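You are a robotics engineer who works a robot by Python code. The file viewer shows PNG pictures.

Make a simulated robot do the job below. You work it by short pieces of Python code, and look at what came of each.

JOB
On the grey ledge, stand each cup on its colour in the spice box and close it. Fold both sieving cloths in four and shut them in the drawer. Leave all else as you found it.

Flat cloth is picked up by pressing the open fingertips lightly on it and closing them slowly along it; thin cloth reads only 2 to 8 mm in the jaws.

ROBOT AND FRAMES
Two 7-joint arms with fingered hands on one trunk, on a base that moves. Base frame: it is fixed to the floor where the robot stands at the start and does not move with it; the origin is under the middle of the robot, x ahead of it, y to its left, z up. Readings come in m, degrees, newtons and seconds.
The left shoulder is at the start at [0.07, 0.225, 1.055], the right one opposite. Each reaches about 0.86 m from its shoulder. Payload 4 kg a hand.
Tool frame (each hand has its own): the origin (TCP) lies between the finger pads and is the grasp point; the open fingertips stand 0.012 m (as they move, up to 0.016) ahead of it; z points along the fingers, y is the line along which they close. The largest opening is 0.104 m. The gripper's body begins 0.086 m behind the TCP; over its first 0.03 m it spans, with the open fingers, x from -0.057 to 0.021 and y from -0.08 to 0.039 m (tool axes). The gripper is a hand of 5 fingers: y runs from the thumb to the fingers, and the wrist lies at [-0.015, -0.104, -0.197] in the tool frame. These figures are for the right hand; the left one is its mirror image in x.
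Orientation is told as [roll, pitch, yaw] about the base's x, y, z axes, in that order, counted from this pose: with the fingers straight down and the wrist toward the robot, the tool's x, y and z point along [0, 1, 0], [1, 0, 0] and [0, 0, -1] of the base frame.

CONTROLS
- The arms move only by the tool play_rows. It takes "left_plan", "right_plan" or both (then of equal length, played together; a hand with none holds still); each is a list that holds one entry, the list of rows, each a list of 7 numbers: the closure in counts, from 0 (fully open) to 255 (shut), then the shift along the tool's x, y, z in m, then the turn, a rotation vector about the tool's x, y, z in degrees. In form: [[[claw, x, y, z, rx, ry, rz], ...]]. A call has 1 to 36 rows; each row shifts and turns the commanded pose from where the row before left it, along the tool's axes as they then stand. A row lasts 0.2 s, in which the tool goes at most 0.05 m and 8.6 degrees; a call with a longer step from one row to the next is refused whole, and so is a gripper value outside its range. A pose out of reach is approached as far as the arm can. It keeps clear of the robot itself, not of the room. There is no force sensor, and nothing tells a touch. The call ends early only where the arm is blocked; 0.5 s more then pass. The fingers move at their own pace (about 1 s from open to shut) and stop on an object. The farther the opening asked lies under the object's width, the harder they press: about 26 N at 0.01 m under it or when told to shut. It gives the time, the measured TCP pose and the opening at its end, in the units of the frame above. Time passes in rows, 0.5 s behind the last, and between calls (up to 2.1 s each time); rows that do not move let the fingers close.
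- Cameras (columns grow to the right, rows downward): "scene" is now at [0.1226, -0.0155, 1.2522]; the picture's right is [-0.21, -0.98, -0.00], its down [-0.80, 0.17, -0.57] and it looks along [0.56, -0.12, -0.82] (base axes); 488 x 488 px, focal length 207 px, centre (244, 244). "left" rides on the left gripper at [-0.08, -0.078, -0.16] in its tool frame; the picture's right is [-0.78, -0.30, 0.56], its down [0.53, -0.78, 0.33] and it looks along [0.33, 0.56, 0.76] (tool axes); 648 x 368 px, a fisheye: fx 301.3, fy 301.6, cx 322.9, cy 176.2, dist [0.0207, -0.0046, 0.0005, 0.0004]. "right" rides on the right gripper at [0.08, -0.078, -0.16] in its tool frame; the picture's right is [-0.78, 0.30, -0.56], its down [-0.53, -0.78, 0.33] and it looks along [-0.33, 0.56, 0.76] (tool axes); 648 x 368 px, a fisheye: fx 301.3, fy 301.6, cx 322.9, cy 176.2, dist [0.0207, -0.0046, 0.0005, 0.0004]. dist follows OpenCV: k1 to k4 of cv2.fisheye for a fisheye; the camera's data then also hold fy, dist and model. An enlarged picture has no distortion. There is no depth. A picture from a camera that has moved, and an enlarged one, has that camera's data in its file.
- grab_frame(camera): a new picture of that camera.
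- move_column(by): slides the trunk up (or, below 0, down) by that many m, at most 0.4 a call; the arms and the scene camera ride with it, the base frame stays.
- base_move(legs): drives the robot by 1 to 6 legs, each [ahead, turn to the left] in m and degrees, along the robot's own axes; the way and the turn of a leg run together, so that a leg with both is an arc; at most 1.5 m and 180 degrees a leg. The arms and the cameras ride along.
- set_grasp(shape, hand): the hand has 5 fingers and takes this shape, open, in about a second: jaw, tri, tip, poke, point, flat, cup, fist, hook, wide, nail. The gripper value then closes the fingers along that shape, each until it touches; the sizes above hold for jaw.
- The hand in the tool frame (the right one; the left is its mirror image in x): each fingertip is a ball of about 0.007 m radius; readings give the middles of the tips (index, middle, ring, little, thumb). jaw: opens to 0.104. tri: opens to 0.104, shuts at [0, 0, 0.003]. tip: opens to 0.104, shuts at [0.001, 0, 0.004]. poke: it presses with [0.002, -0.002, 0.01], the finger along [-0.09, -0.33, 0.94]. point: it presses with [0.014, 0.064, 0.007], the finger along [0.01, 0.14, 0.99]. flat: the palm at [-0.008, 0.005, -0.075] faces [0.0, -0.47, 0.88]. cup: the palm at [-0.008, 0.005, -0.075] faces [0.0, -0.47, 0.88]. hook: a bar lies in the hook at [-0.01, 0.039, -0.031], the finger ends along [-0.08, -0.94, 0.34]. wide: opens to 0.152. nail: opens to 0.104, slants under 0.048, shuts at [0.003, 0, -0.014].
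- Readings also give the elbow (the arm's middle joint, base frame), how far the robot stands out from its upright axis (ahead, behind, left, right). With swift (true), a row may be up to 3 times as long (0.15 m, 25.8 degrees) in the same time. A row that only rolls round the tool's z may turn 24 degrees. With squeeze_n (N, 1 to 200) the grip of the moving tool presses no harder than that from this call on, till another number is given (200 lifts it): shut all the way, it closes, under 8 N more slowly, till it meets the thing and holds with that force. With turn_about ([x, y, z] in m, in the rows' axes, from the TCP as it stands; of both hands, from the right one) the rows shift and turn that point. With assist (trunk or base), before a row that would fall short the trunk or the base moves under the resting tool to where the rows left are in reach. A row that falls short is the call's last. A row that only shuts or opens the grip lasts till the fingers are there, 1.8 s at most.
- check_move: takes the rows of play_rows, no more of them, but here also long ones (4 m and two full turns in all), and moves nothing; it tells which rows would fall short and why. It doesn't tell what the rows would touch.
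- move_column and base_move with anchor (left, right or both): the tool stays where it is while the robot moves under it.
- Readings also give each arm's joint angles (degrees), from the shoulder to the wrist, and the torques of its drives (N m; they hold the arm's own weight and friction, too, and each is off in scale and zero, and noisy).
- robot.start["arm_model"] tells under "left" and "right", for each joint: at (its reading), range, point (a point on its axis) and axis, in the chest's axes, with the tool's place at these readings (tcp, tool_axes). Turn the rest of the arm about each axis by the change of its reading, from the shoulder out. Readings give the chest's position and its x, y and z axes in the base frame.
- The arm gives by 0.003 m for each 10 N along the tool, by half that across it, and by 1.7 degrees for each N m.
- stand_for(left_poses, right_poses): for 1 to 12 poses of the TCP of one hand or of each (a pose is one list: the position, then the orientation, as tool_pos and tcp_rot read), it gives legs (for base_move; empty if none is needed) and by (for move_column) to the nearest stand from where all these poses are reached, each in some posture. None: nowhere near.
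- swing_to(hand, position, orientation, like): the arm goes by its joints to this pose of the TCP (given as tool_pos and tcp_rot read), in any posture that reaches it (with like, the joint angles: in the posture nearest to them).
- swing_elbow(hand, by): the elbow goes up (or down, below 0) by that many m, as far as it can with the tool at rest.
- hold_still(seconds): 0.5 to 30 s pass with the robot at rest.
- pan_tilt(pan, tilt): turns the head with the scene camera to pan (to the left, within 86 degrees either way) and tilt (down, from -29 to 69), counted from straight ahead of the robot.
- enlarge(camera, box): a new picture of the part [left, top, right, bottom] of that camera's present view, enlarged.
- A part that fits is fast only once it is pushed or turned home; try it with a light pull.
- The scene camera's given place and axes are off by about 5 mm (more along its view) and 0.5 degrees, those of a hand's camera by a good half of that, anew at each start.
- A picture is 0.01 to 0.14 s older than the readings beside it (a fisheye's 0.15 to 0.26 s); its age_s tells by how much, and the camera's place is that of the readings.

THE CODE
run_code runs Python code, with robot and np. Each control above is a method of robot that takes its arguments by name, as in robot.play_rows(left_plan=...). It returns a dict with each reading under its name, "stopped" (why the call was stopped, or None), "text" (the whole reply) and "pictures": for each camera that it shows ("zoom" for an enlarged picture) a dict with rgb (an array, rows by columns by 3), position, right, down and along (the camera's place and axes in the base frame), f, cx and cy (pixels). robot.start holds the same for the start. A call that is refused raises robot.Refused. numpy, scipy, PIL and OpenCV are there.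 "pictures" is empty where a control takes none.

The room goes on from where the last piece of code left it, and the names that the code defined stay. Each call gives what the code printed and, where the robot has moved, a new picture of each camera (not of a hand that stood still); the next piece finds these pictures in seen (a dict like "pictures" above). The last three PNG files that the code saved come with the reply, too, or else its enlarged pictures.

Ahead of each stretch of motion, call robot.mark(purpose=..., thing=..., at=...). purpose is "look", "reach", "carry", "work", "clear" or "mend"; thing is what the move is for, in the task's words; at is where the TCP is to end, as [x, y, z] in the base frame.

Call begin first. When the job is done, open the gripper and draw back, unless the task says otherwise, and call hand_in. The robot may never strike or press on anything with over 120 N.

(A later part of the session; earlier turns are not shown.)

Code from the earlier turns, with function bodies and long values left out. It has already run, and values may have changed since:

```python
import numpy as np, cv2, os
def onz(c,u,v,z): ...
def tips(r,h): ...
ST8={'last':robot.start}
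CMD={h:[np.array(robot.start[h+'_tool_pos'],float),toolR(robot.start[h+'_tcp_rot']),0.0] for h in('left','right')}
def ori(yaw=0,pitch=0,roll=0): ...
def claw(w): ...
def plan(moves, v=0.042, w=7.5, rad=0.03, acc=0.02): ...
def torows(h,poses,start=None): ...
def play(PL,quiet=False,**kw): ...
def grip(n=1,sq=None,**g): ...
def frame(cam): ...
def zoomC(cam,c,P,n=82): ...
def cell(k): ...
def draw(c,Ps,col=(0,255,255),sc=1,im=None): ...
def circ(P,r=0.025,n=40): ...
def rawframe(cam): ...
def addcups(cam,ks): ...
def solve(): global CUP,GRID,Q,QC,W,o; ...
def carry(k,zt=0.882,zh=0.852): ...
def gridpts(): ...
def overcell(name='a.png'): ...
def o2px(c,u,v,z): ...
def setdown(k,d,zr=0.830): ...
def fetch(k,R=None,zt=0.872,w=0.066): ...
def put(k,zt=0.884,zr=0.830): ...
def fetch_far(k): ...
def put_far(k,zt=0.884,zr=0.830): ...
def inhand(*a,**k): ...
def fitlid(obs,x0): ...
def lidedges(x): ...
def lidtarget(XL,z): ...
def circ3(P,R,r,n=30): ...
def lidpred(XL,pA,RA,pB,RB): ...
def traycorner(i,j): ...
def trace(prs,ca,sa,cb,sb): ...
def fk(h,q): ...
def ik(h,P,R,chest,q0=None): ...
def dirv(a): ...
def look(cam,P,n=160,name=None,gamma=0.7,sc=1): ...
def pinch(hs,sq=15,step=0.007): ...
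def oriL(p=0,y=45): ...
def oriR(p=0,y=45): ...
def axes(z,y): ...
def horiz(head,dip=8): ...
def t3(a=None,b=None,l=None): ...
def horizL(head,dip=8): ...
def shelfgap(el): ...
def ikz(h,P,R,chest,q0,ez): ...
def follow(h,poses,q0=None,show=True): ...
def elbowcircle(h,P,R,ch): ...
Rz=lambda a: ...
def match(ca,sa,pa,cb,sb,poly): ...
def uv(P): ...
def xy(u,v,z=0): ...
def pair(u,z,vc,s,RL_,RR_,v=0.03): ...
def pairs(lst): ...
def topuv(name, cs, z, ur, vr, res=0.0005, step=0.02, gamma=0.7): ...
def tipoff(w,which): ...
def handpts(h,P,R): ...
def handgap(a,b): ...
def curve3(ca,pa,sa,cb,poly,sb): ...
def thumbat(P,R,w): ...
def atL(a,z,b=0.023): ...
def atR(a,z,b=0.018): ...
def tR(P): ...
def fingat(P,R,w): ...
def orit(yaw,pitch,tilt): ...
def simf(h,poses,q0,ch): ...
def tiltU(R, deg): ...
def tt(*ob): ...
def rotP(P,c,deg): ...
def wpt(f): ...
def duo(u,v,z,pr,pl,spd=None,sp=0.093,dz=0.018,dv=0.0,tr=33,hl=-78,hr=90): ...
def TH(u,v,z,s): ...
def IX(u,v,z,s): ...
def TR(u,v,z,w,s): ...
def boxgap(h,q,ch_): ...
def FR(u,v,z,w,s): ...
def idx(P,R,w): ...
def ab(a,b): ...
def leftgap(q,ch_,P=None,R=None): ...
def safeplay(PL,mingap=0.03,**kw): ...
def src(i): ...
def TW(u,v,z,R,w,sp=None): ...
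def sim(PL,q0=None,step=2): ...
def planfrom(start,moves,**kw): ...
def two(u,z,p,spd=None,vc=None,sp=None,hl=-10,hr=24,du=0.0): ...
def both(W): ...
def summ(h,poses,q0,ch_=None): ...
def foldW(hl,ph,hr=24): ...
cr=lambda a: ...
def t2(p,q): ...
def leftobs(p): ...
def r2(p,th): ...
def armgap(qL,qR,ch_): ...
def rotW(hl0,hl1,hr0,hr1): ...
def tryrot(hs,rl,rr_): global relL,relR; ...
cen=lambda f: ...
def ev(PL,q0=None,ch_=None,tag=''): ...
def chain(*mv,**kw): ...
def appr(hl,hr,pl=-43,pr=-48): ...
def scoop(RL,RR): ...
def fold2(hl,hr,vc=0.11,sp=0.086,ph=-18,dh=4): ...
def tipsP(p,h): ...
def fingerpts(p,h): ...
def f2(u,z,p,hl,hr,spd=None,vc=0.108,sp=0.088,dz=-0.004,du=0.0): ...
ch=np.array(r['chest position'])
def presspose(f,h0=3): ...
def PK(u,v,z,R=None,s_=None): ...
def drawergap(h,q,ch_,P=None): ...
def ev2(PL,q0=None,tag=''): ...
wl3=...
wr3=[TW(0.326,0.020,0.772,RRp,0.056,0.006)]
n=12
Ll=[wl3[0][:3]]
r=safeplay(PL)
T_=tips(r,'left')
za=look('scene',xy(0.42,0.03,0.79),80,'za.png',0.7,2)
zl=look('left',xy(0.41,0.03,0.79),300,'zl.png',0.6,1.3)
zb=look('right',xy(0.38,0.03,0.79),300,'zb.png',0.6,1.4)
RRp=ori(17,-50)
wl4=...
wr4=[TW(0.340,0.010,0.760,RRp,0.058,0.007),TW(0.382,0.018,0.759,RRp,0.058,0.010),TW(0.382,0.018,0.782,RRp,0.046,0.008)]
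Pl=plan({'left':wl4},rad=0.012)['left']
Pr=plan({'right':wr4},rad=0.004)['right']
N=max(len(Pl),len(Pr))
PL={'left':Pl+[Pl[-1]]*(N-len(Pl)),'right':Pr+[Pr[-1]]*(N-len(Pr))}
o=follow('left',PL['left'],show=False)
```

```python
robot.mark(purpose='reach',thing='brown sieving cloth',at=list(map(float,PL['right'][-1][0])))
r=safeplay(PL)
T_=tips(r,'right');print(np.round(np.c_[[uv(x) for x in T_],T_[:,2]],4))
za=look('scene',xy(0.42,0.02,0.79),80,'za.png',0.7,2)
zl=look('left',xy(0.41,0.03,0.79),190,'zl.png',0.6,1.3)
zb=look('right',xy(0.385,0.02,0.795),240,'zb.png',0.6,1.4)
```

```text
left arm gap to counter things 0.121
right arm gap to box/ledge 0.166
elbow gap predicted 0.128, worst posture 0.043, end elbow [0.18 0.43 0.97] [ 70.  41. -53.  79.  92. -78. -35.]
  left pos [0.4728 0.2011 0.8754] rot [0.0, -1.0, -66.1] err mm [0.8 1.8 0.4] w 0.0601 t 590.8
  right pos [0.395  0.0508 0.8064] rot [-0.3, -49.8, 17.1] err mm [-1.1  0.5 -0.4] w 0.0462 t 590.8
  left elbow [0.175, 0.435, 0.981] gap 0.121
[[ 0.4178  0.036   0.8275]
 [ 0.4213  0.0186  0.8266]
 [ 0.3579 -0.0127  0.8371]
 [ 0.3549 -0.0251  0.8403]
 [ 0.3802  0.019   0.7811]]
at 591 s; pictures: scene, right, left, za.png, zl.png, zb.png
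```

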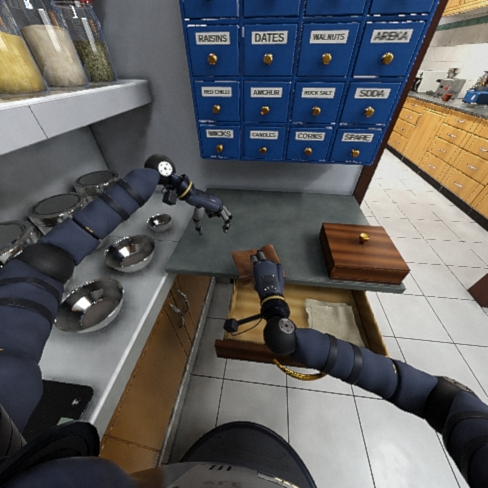

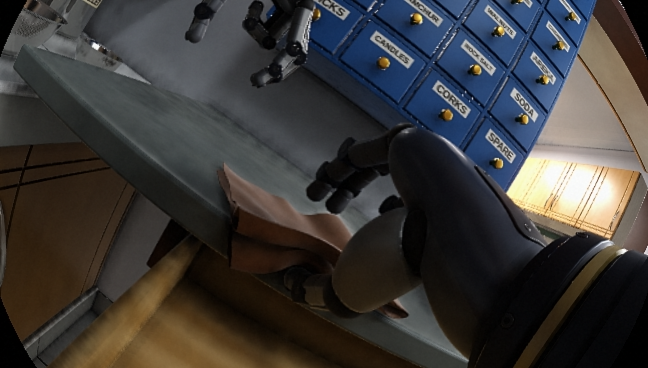

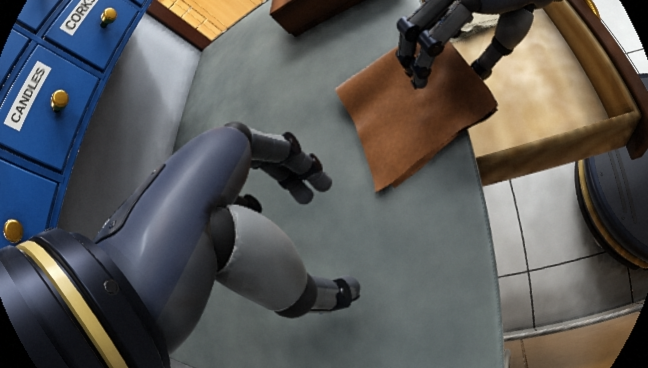

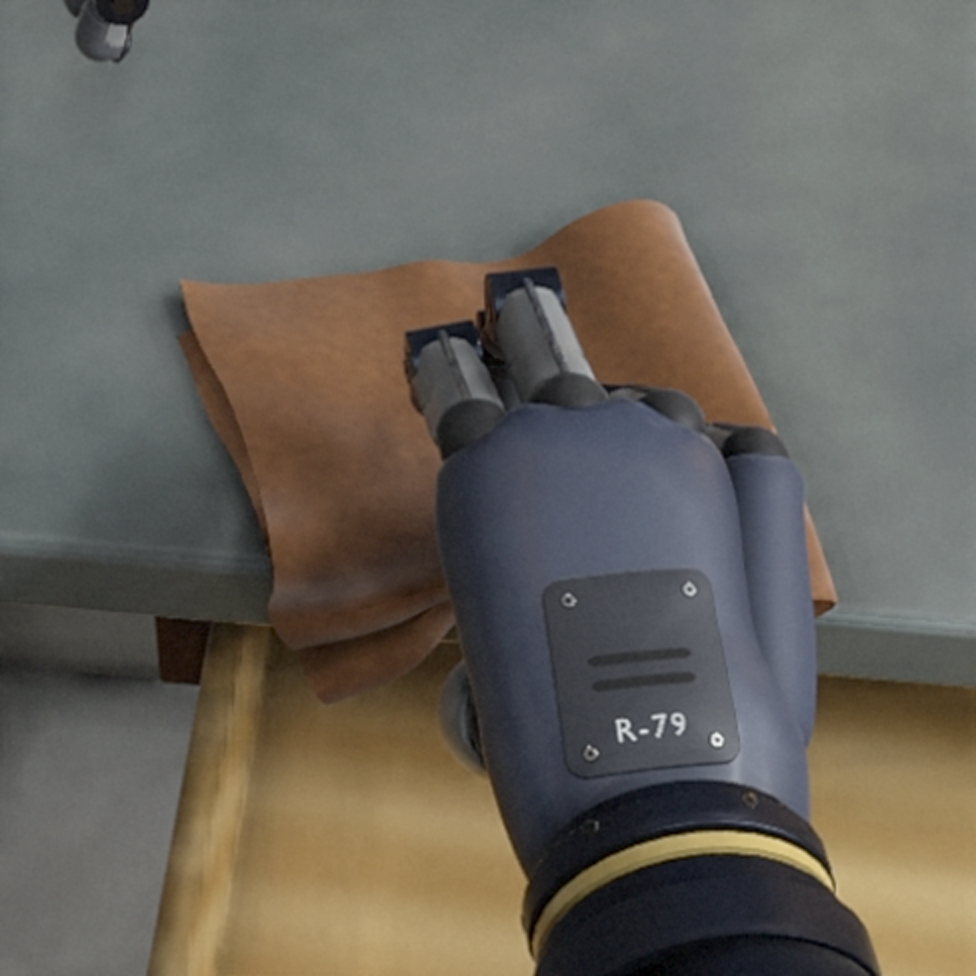

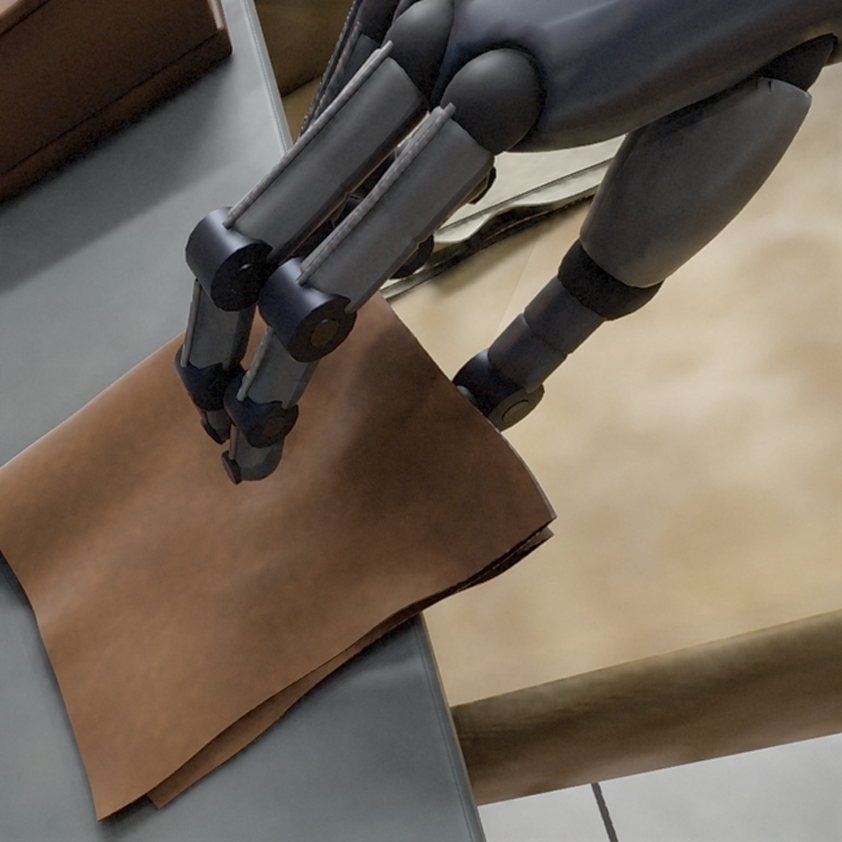

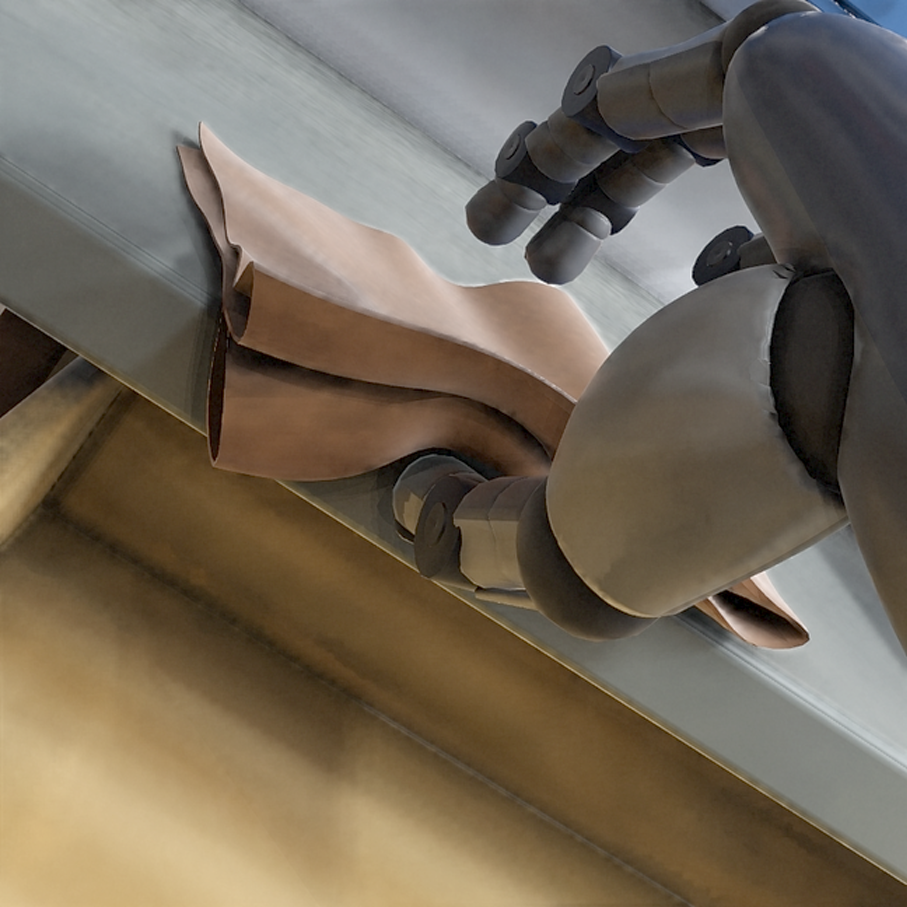

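```python
rows=[]
ws=[0.040,0.034,0.028,0.021,0.014,0.008,0.003,0.0]
for k,w in enumerate(ws):
    s=min(1,(k+1)/4)
    P,R,c,_=TW(0.382+0.005*s**2,0.018+0.001*s,0.782+0.014*s,RRp,w)
    rows.append((P,R,min(255,c)))
robot.mark(purpose='reach',thing='brown sieving cloth',at=list(map(float,rows[-1][0])))
r=play({'right':rows},squeeze_n=8)
print(r['right_fingertips']);T_=tips(r,'right');print(np.round(np.c_[[uv(x) for x in T_],T_[:,2]],4))
zl=look('left',xy(0.41,0.03,0.79),190,'zl.png',0.6,1.3)
zb=look('right',xy(0.385,0.02,0.795),240,'zb.png',0.6,1.4)
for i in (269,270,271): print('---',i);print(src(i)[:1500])
```

```text
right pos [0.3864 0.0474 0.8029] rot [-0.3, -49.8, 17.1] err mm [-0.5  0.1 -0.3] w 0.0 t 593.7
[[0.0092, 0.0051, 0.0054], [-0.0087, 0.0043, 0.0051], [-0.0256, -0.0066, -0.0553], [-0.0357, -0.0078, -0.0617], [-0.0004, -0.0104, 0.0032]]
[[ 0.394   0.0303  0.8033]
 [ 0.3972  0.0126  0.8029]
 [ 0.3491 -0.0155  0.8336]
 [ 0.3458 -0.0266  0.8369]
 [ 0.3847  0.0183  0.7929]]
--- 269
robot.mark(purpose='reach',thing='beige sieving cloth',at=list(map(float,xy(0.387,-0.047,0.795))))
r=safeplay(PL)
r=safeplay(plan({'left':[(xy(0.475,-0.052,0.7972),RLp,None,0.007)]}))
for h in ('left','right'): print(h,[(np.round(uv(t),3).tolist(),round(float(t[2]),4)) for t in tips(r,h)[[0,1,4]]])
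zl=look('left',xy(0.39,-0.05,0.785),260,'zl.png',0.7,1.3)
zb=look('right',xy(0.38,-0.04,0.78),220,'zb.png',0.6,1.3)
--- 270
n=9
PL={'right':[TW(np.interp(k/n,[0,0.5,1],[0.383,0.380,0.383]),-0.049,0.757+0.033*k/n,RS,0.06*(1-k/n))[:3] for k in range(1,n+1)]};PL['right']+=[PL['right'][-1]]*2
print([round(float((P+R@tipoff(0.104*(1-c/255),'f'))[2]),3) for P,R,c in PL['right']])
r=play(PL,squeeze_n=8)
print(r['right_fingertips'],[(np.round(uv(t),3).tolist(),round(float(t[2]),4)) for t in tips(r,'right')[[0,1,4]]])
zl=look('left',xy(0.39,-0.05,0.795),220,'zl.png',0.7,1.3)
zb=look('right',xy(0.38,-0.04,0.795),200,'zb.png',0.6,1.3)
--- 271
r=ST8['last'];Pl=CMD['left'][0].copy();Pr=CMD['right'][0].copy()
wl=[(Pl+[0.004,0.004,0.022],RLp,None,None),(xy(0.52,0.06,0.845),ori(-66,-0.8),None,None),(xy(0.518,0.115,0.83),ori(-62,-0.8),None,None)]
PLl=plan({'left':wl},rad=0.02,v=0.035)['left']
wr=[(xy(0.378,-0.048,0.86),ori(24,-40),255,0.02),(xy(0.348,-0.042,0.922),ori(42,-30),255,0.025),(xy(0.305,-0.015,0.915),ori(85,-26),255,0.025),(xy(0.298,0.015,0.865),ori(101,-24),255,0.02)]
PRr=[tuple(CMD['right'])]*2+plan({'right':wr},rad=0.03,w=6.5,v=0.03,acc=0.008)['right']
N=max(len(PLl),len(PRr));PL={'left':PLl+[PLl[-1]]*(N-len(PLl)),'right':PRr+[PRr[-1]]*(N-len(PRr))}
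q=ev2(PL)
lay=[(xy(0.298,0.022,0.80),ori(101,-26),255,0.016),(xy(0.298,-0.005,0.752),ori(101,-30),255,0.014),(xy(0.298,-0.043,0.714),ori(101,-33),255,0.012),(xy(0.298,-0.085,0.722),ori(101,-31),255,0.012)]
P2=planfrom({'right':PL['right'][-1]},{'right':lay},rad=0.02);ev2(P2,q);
at 594 s; pictures: scene, right, zl.png, zb.png
```

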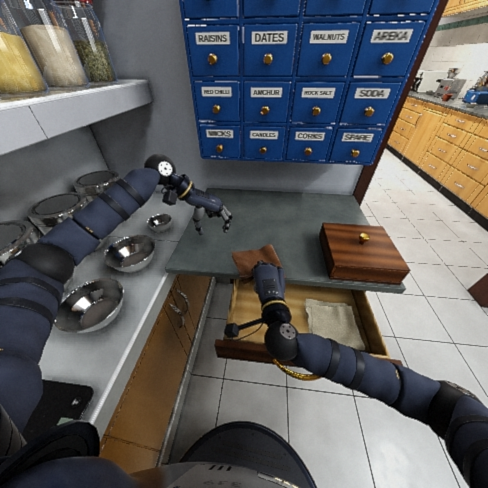

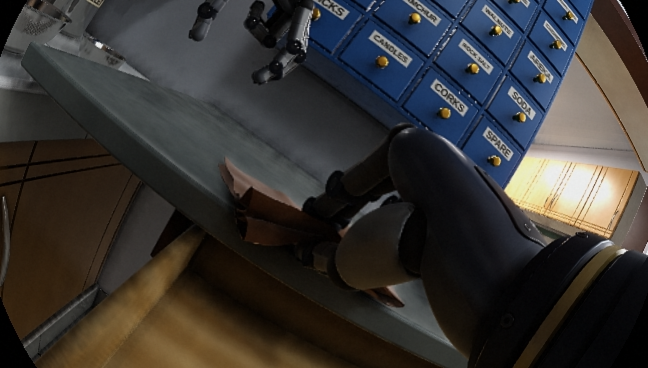

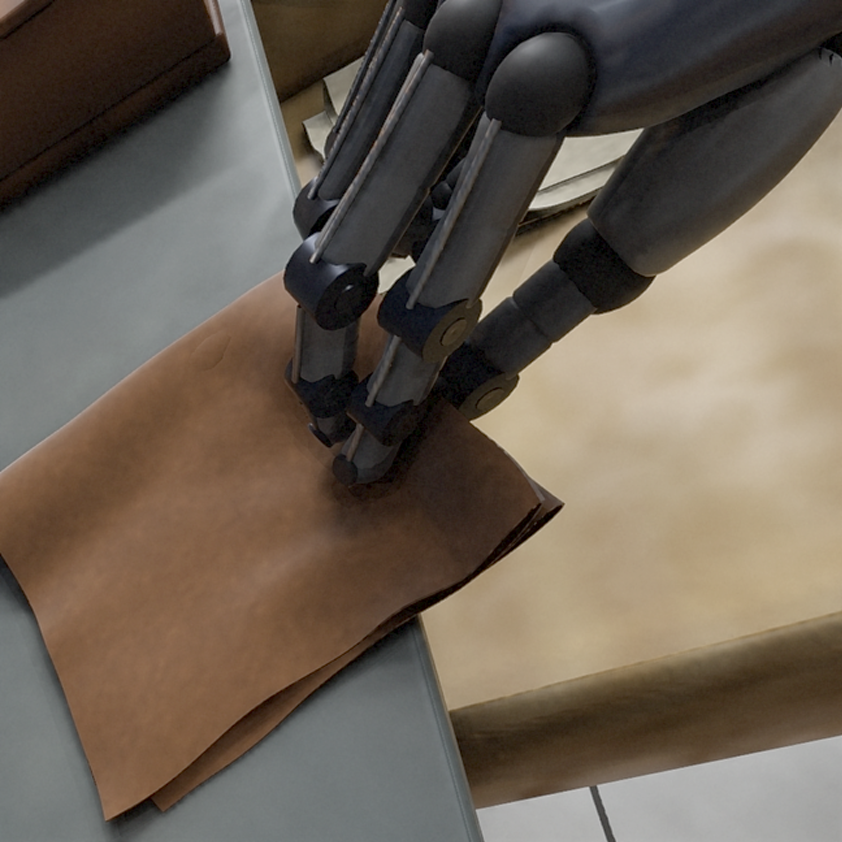

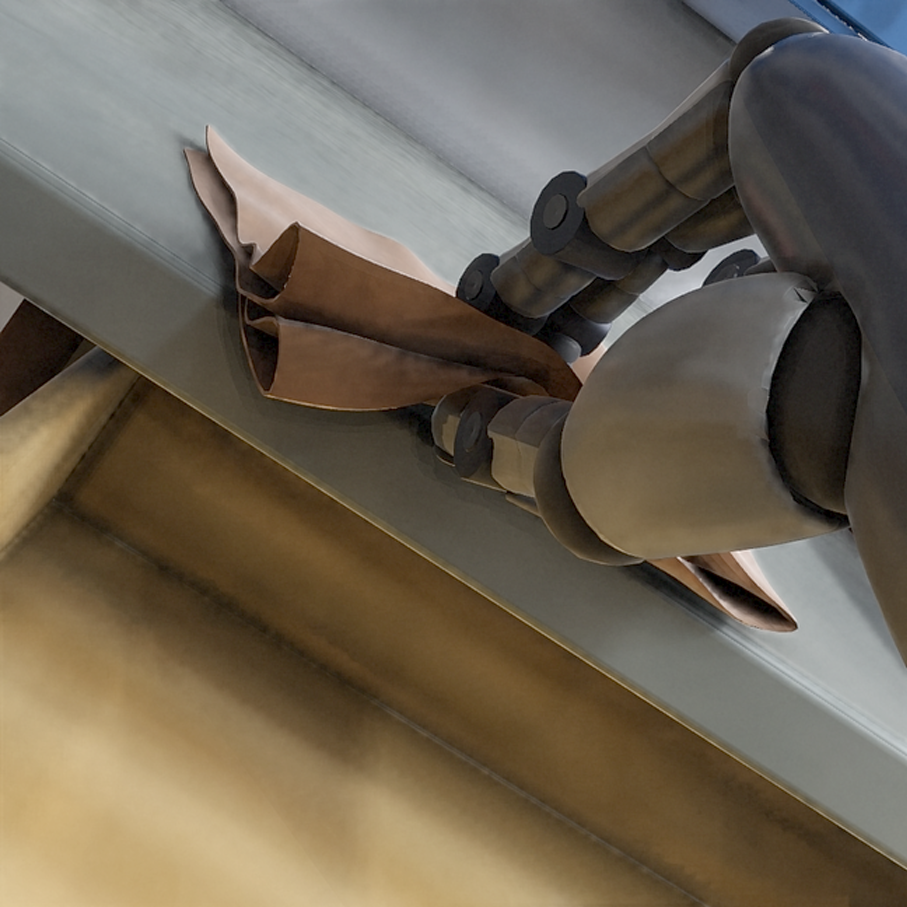

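```python
wr=[(xy(0.382,0.018,0.86),ori(22,-40),255,0.02),(xy(0.350,0.005,0.922),ori(42,-30),255,0.025),(xy(0.308,-0.055,0.905),ori(80,-14),255,0.025),(xy(0.289,-0.135,0.845),ori(99,8),255,0.02)]
PL=plan({'right':wr},rad=0.03,w=6.5,v=0.03,acc=0.008);q=ev2(PL)
lay=[(xy(0.288,-0.133,0.815),ori(100,16),255,0.012),(xy(0.288,-0.112,0.797),ori(100,22),255,0.01),(xy(0.288,-0.068,0.773),ori(100,28),255,0.01),(xy(0.290,-0.035,0.742),ori(100,32),255,0.01),(xy(0.316,-0.020,0.714),ori(100,33),255,0.01)]
P2=planfrom({'right':PL['right'][-1]},{'right':lay},rad=0.012);q2=ev2(P2,q)
Lf=[tuple(CMD['left'])]
print(min(armgap(np.array(ST8['last']['left_joint angles']),x,ch) for x in list(summ('right',PL['right'],ST8['last']['right_joint angles'])[1])+list(summ('right',P2['right'],q['right'])[1])))
print(robot.check_move(right_plan=[torows('right',PL['right'])])['text'][:200])
```

```text
23 armgap 9.000
      right {'lim': 15, 'j6': [-77, -48], 'ez': [0.82, 1.0], 'err': 0, 'qend': [76, 46, -72, 111, 100, -77, -37], 'gap': 0.185}
       right drawer gap [0.039, 0.043, 0.049, 0.063, 0.085, 0.108, 0.131, 0.151, 0.168, 0.17, 0.167, 0.164, 0.16, 0.156, 0.15, 0.145, 0.139, 0.131, 0.123, 0.115, 0.107, 0.101, 0.098]
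 21 armgap 9.000
      right {'lim': 31, 'j6': [-84, -78], 'ez': [0.96, 1.0], 'err': 0, 'qend': [74, 12, -91, 89, 76, -82, -22], 'gap': 0.12}
       right drawer gap [0.097, 0.095, 0.095, 0.093, 0.087, 0.083, 0.079, 0.074, 0.071, 0.067, 0.064, 0.06, 0.056, 0.052, 0.049, 0.046, 0.038, 0.03, 0.023, 0.016, 0.011]
0.10779228682964079
every row is in reach
right fingertips at the last pose, as now bent (base frame): [[0.286, -0.113, 0.841], [0.304, -0.11, 0.839], [0.321, -0.109, 0.901], [0.332, -0.107, 0.907], [0.298, -0.125, 0.843
at 594 s; pictures: scene
```

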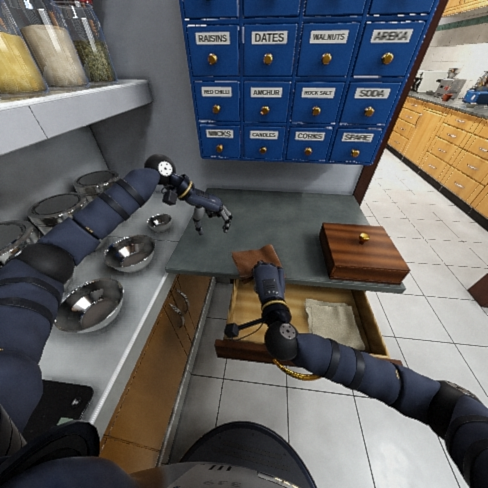

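```python
robot.mark(purpose='carry',thing='brown sieving cloth',at=list(map(float,xy(0.316,-0.020,0.714))))
r=safeplay(PL)
print(r['right_joint angles'],r['right_elbow'],r['right_fingertips'])
za=look('scene',xy(0.30,-0.135,0.78),100,'za.png',0.7,2)
zb=look('right',xy(0.30,-0.14,0.77),280,'zb.png',0.6,1.4)
zl=look('left',xy(0.30,-0.135,0.78),150,'zl.png',0.6,1.4)
```

```text
right arm gap to box/ledge 0.185
  right pos [ 0.2968 -0.1136  0.8451] rot [0.1, 8.3, 98.8] err mm [-1.1  0.4  0.1] w 0.0 t 599.2
[78.7, 46.7, -75.3, 111.5, 101.7, -75.4, -36.0] [0.169, -0.451, 1.0101] [[0.0092, 0.003, 0.0042], [-0.0079, 0.0017, 0.0047], [-0.0256, -0.0042, -0.0656], [-0.037, -0.0047, -0.0698], [0.001, -0.009, 0.0038]]
at 601 s; pictures: scene, right, za.png, zb.png, zl.png
```

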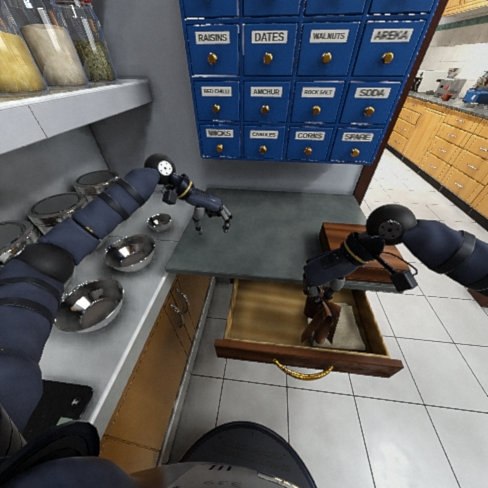

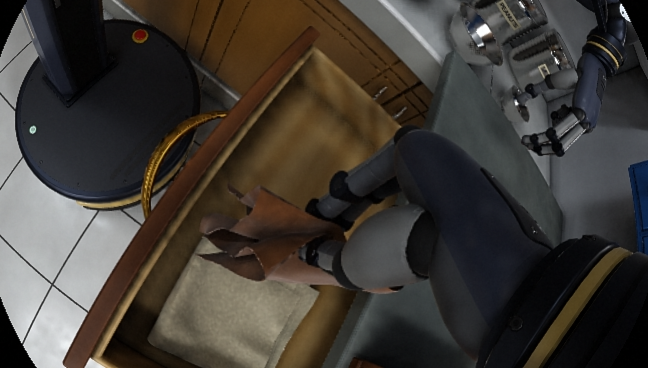

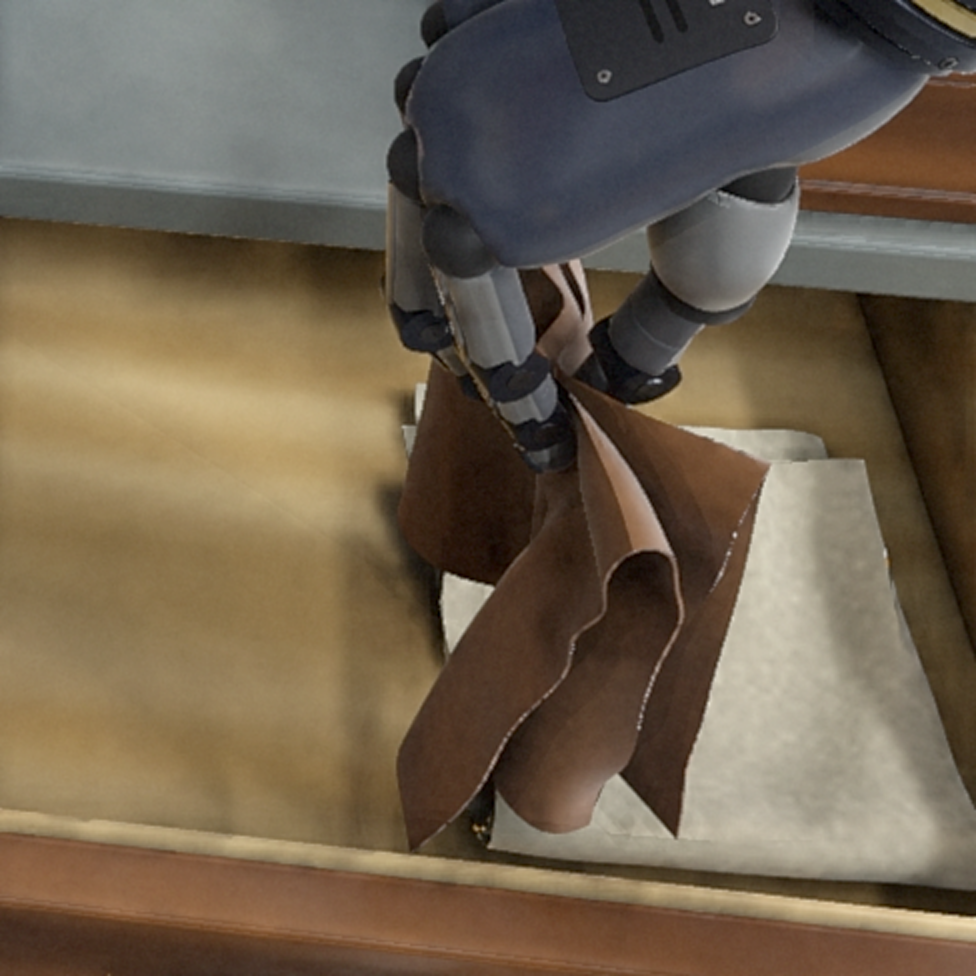

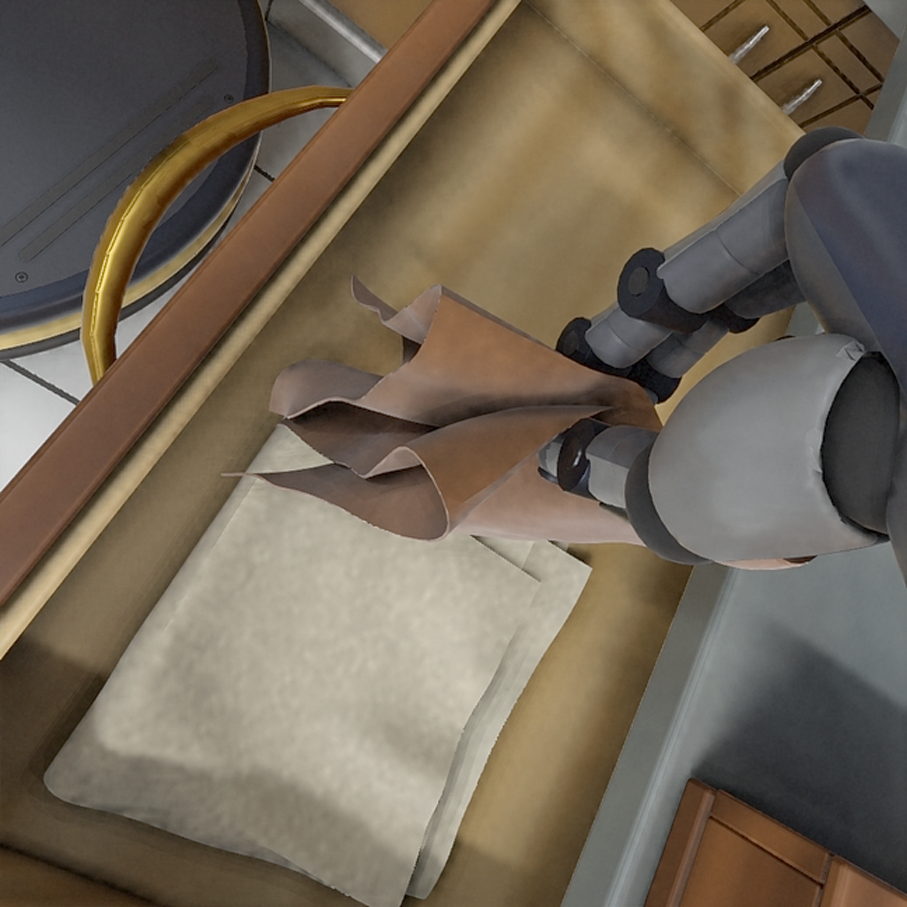

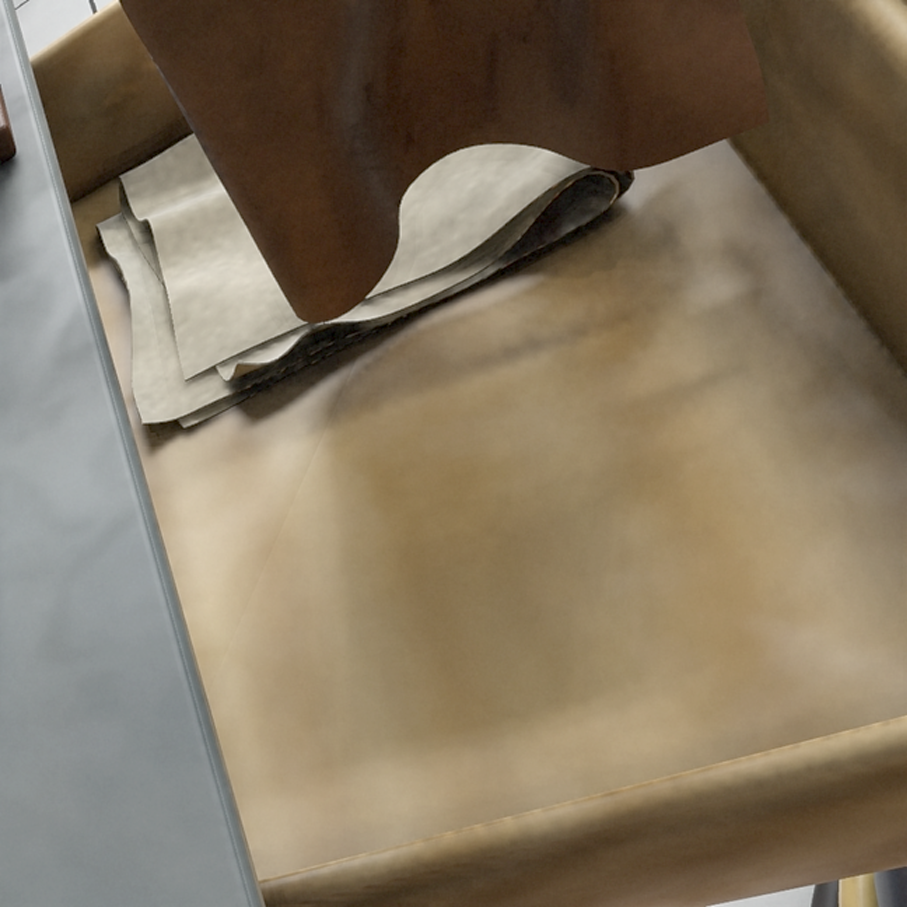

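```python
print('k1');tt((za,(415,850),2),(zb,(353,275),1.4),(zl,(768,122),1.4))
print('k23');tt((za,(590,825),2),(zb,(272,412),1.4))
print('k4');tt((za,(678,837),2),(zb,(221,474),1.4))
print('loop lead');tt((za,(640,552),2),(zb,(440,286),1.4))
print('loop trail');tt((za,(770,465),2),(zb,(445,537),1.4))
print('bottom edge');curve3(za,[(400,520),(412,550),(440,570),(490,584)],2,zl,[(300,316),(330,320),(370,292),(398,245),(403,195),(440,160),(490,145),(560,155),(620,170),(700,150),(768,122)],1.4)
print('k1 bend');tt((za,(398,765),2),(zl,(625,170),1.4))
print('centre corner');tt((za,(575,262),2),(zb,(815,560),1.4))
print('beige edge',[np.round(uv(onz(zl,p[0]/1.4,p[1]/1.4,0.69)),3).tolist() for p in ((143,423),(185,427),(400,318),(615,207))])
z2=look('left',xy(0.30,-0.135,0.79),220,'zl.png',0.5,1.4)
```

```text
k1
[ 0.2262 -0.1105] 0.731 [0.0072, 0.0051, 0.0037]
k23
[ 0.2338 -0.1614] 0.7379 [0.0002, 0.0002]
k4
[ 0.2332 -0.1842] 0.7368 [0.0006, 0.0006]
loop lead
[ 0.2345 -0.1397] 0.8685 [0.0002, 0.0002]
loop trail
[ 0.2657 -0.1773] 0.8583 [0.0007, 0.0007]
bottom edge
(400, 520) [ 0.3286 -0.1267] 0.7168 0.0
(412, 550) [ 0.321  -0.1301] 0.7135 0.0
(440, 570) [ 0.3213 -0.1404] 0.7033 0.0
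(490, 584) [ 0.3263 -0.1588] 0.6896 0.0
k1 bend
[ 0.2513 -0.1181] 0.7244 [0.0015, 0.0015]
centre corner
[ 0.325 -0.142] 0.8727 [0.0133, 0.0133]
beige edge [[0.389, -0.147], [0.375, -0.135], [0.304, -0.14], [0.244, -0.144]]
at 601 s; pictures: zl.png
```

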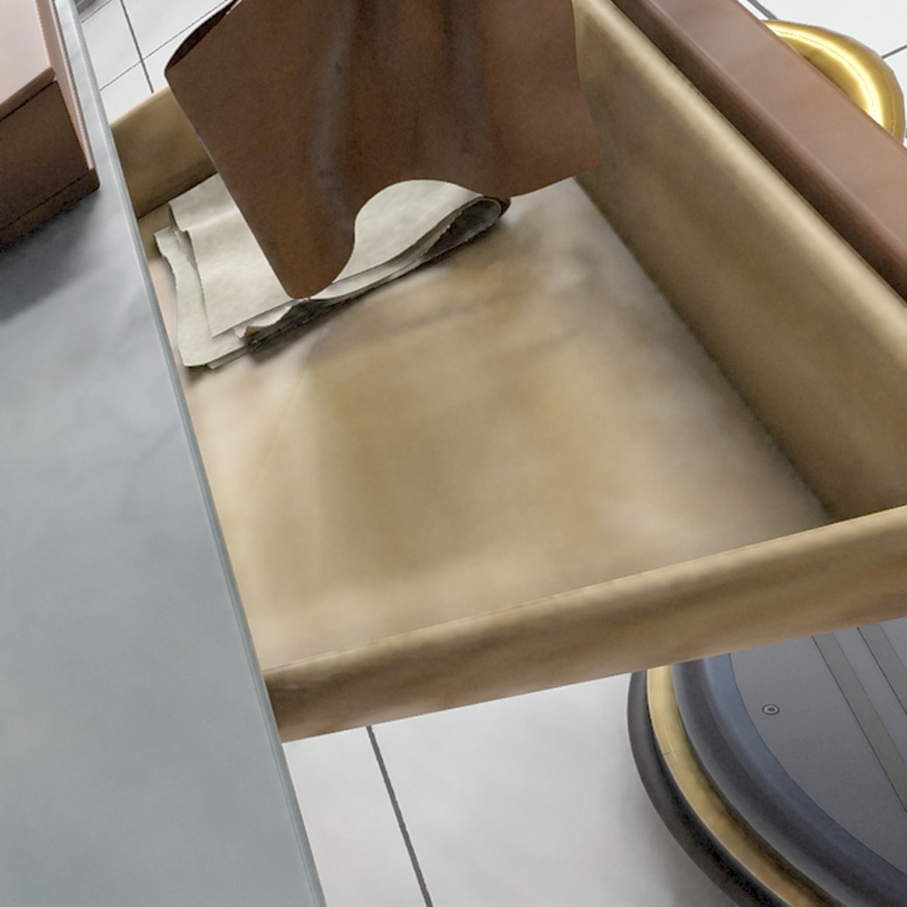

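```python
for p in ((470,535),(520,538),(580,540),(640,545)): print('trail hem',np.round(uv(onz(zb,p[0]/1.4,p[1]/1.4,0.725)),3))
wa=[(xy(0.295,-0.06,0.85),ori(97,-8),255,0.025),(xy(0.298,0.012,0.845),ori(96,-18),255,0.02),(xy(0.298,0.014,0.822),ori(96,-20),255,0.012)]
PL=plan({'right':wa},rad=0.025,acc=0.008);q=ev2(PL)
lay=[(xy(0.295,-0.002,0.802),ori(96,-24),255,0.01),(xy(0.291,-0.036,0.775),ori(96,-28),255,0.01),(xy(0.290,-0.058,0.746),ori(95,-31),255,0.01),(xy(0.318,-0.072,0.714),ori(88,-33),255,0.01),(xy(0.318,-0.11,0.722),ori(88,-31),claw(0.02),0.01)]
P2=planfrom({'right':PL['right'][-1]},{'right':lay},rad=0.012);q2=ev2(P2,q)
print(min(armgap(np.array(ST8['last']['left_joint angles']),x,ch) for x in list(summ('right',PL['right'],ST8['last']['right_joint angles'])[1])+list(summ('right',P2['right'],q['right'])[1])))
```

```text
trail hem [ 0.321 -0.16 ]
trail hem [ 0.34  -0.151]
trail hem [ 0.364 -0.139]
trail hem [ 0.391 -0.127]
 11 armgap 9.000
      right {'lim': 33, 'j6': [-74, -50], 'ez': [0.94, 1.01], 'err': 0, 'qend': [64, 35, -71, 106, 104, -50, -41], 'gap': 0.113}
       right drawer gap [0.102, 0.109, 0.114, 0.118, 0.12, 0.118, 0.116, 0.114, 0.108, 0.097, 0.091]
 19 armgap 9.000
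      right {'lim': 38, 'j6': [-50, -46], 'ez': [0.87, 0.93], 'err': 0, 'qend': [39, 48, -58, 95, 124, -49, -79], 'gap': 0.048}
       right drawer gap [0.084, 0.078, 0.072, 0.067, 0.063, 0.059, 0.054, 0.05, 0.046, 0.042, 0.038, 0.032, 0.026, 0.02, 0.016, 0.014, 0.014, 0.014, 0.014]
0.16357239626645032
at 601 s; pictures: none, as the robot has not moved
```

```python
wa=[(xy(0.295,-0.06,0.85),ori(97,-8),255,0.025),(xy(0.298,0.012,0.845),ori(96,-18),255,0.018),(xy(0.298,0.014,0.826),ori(96,-20),255,0.012)]
PL=plan({'right':wa},rad=0.025,acc=0.006)
robot.mark(purpose='carry',thing='brown sieving cloth',at=list(map(float,xy(0.318,-0.072,0.714))))
r=safeplay(PL)
za=look('scene',xy(0.30,0.02,0.76),100,'za.png',0.6,2)
zb=look('right',xy(0.30,0.02,0.75),280,'zb.png',0.55,1.4)
zl=look('left',xy(0.30,0.02,0.77),220,'zl.png',0.5,1.4)
```

```text
right arm gap to box/ledge 0.116
  right pos [0.2957 0.036  0.8253] rot [0.2, -20.0, 96.0] err mm [-0.5  0.7 -0.7] w 0.0 t 603.5
at 606 s; pictures: scene, right, za.png, zb.png, zl.png
```

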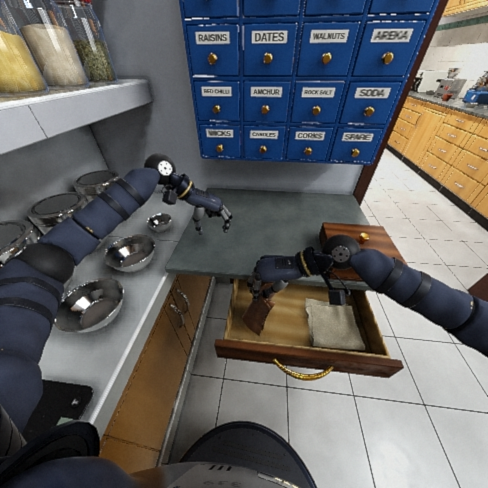

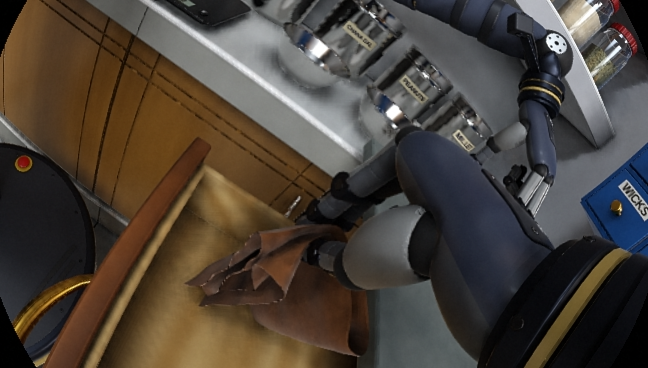

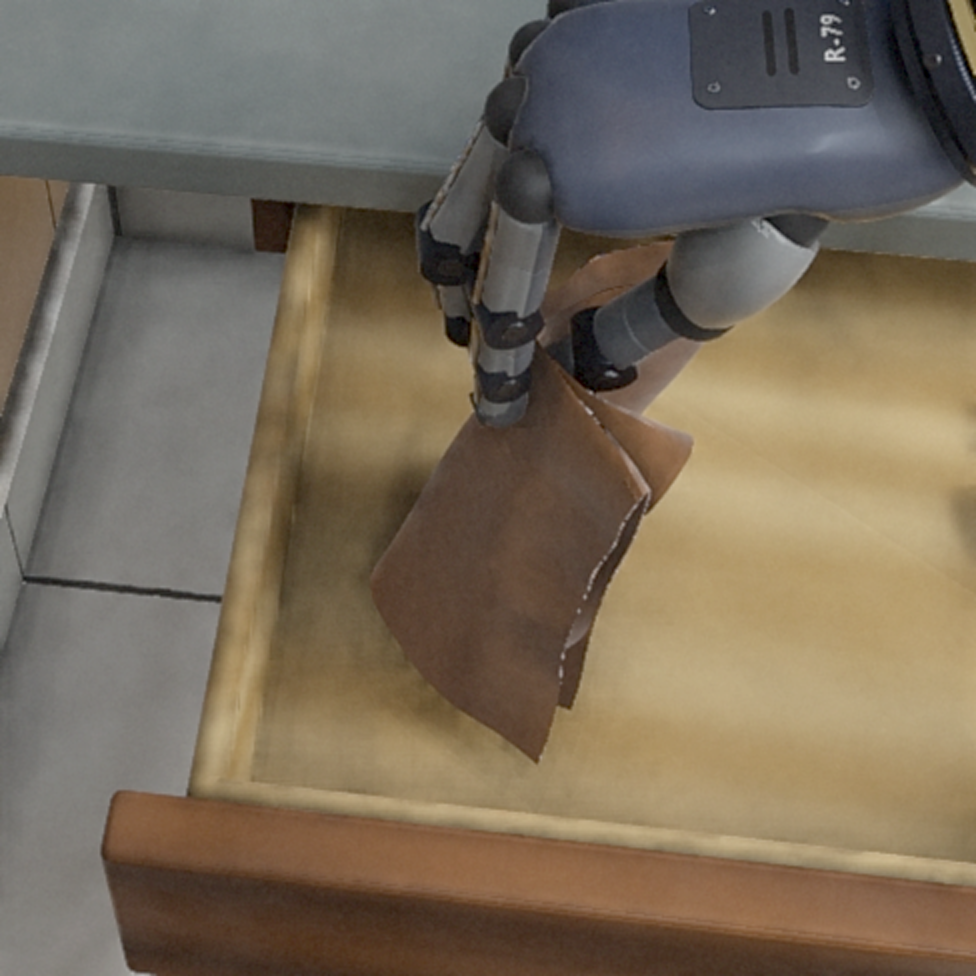

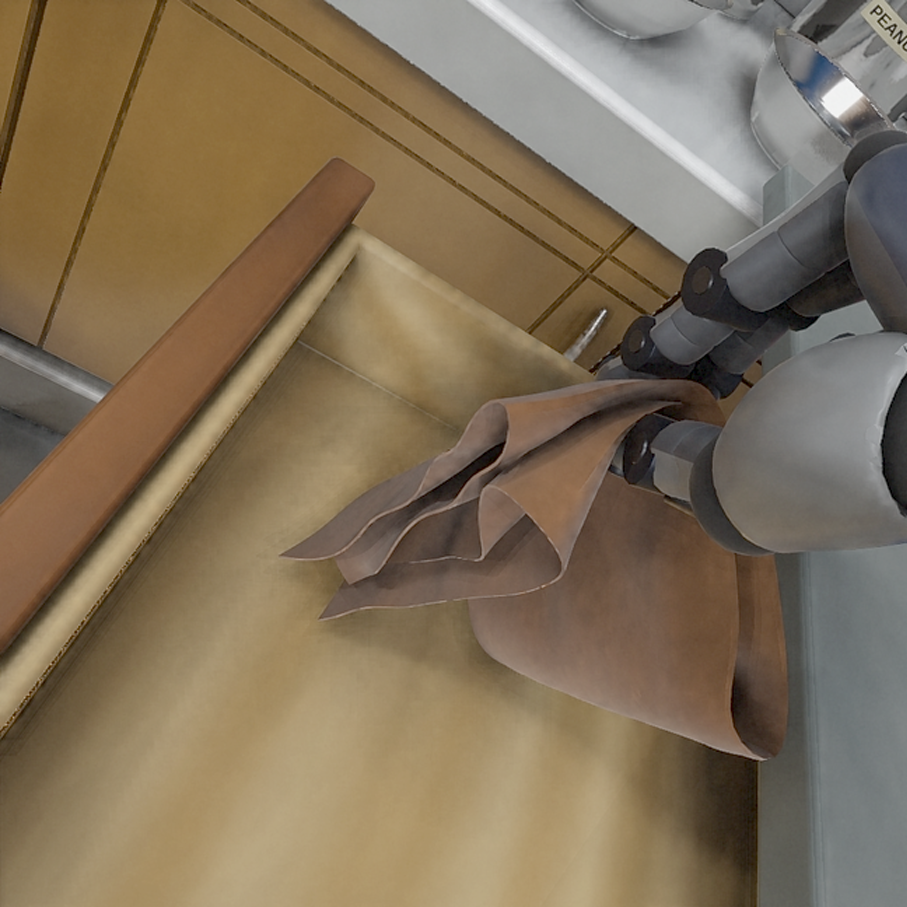

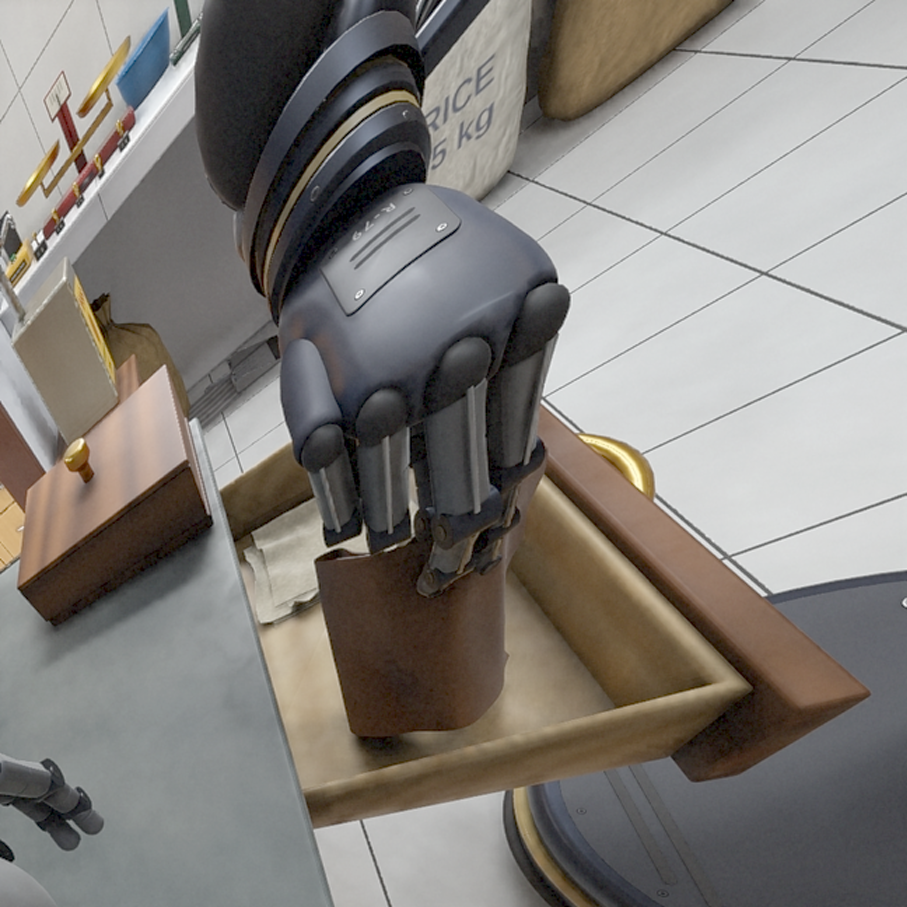

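```python
print('k1');tt((za,(538,763),2),(zb,(280,556),1.4))
print('k4');tt((za,(572,708),2),(zb,(320,618),1.4))
print('loop lead');tt((za,(648,497),2),(zb,(497,402),1.4))
print('loop trail');tt((za,(693,443),2),(zb,(560,575),1.4))
print('spine bottom');tt((zl,(352,733),1.4),(zb,(483,648),1.4))
print('centre corner');tt((zl,(317,560),1.4),(zb,(770,757),1.4))
print('hem');curve3(za,[(372,585),(400,645),(450,703),(500,738)],2,zl,[(352,733),(400,733),(450,733),(480,720),(500,695),(506,655)],1.4)
```

```text
k1
[ 0.2486 -0.0003] 0.7043 [0.0002, 0.0002]
k4
[ 0.2689 -0.0091] 0.6979 [0.0001, 0.0001]
loop lead
[ 0.2536 -0.0197] 0.8386 [0.0007, 0.0007]
loop trail
[ 0.2854 -0.0322] 0.8163 [0.0006, 0.0006]
spine bottom
[0.3392 0.0122] 0.6742 [0.0056, 0.0056]
centre corner
[ 0.3455 -0.0457] 0.8151 [0.0013, 0.0013]
hem
(372, 585) [0.2935 0.0523] 0.7104 0.0
(400, 645) [0.2843 0.0429] 0.6936 0.0
(450, 703) [0.2838 0.0271] 0.6612 0.0
(500, 738) [0.286  0.0109] 0.6367 0.0
at 606 s; pictures: none, as the robot has not moved
```

```python
wa=[(xy(0.308,0.016,0.836),ori(96,-11),255,0.012),(xy(0.318,0.018,0.834),ori(96,-2),255,0.012)]
PL=plan({'right':wa},rad=0.01,acc=0.006,w=12);q=ev2(PL)
r=safeplay(PL)
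za=look('scene',xy(0.31,0.02,0.76),100,'za.png',0.6,2)
zb=look('right',xy(0.31,0.02,0.75),280,'zb.png',0.55,1.4)
zl=look('left',xy(0.31,0.02,0.76),160,'zl.png',0.5,1.4)
```

```text
6 armgap 9.000
      right {'lim': 38, 'j6': [-63, -53], 'ez': [0.94, 0.99], 'err': 0, 'qend': [77, 26, -78, 100, 96, -63, -27], 'gap': 0.125}
       right drawer gap [0.097, 0.1, 0.101, 0.101, 0.099, 0.099]
right arm gap to box/ledge 0.125
  right pos [0.3154 0.0412 0.8337] rot [-0.1, -1.8, 95.9] err mm [-0.5  0.5 -0.3] w 0.0 t 609.7
at 611 s; pictures: scene, right, za.png, zb.png, zl.png
```

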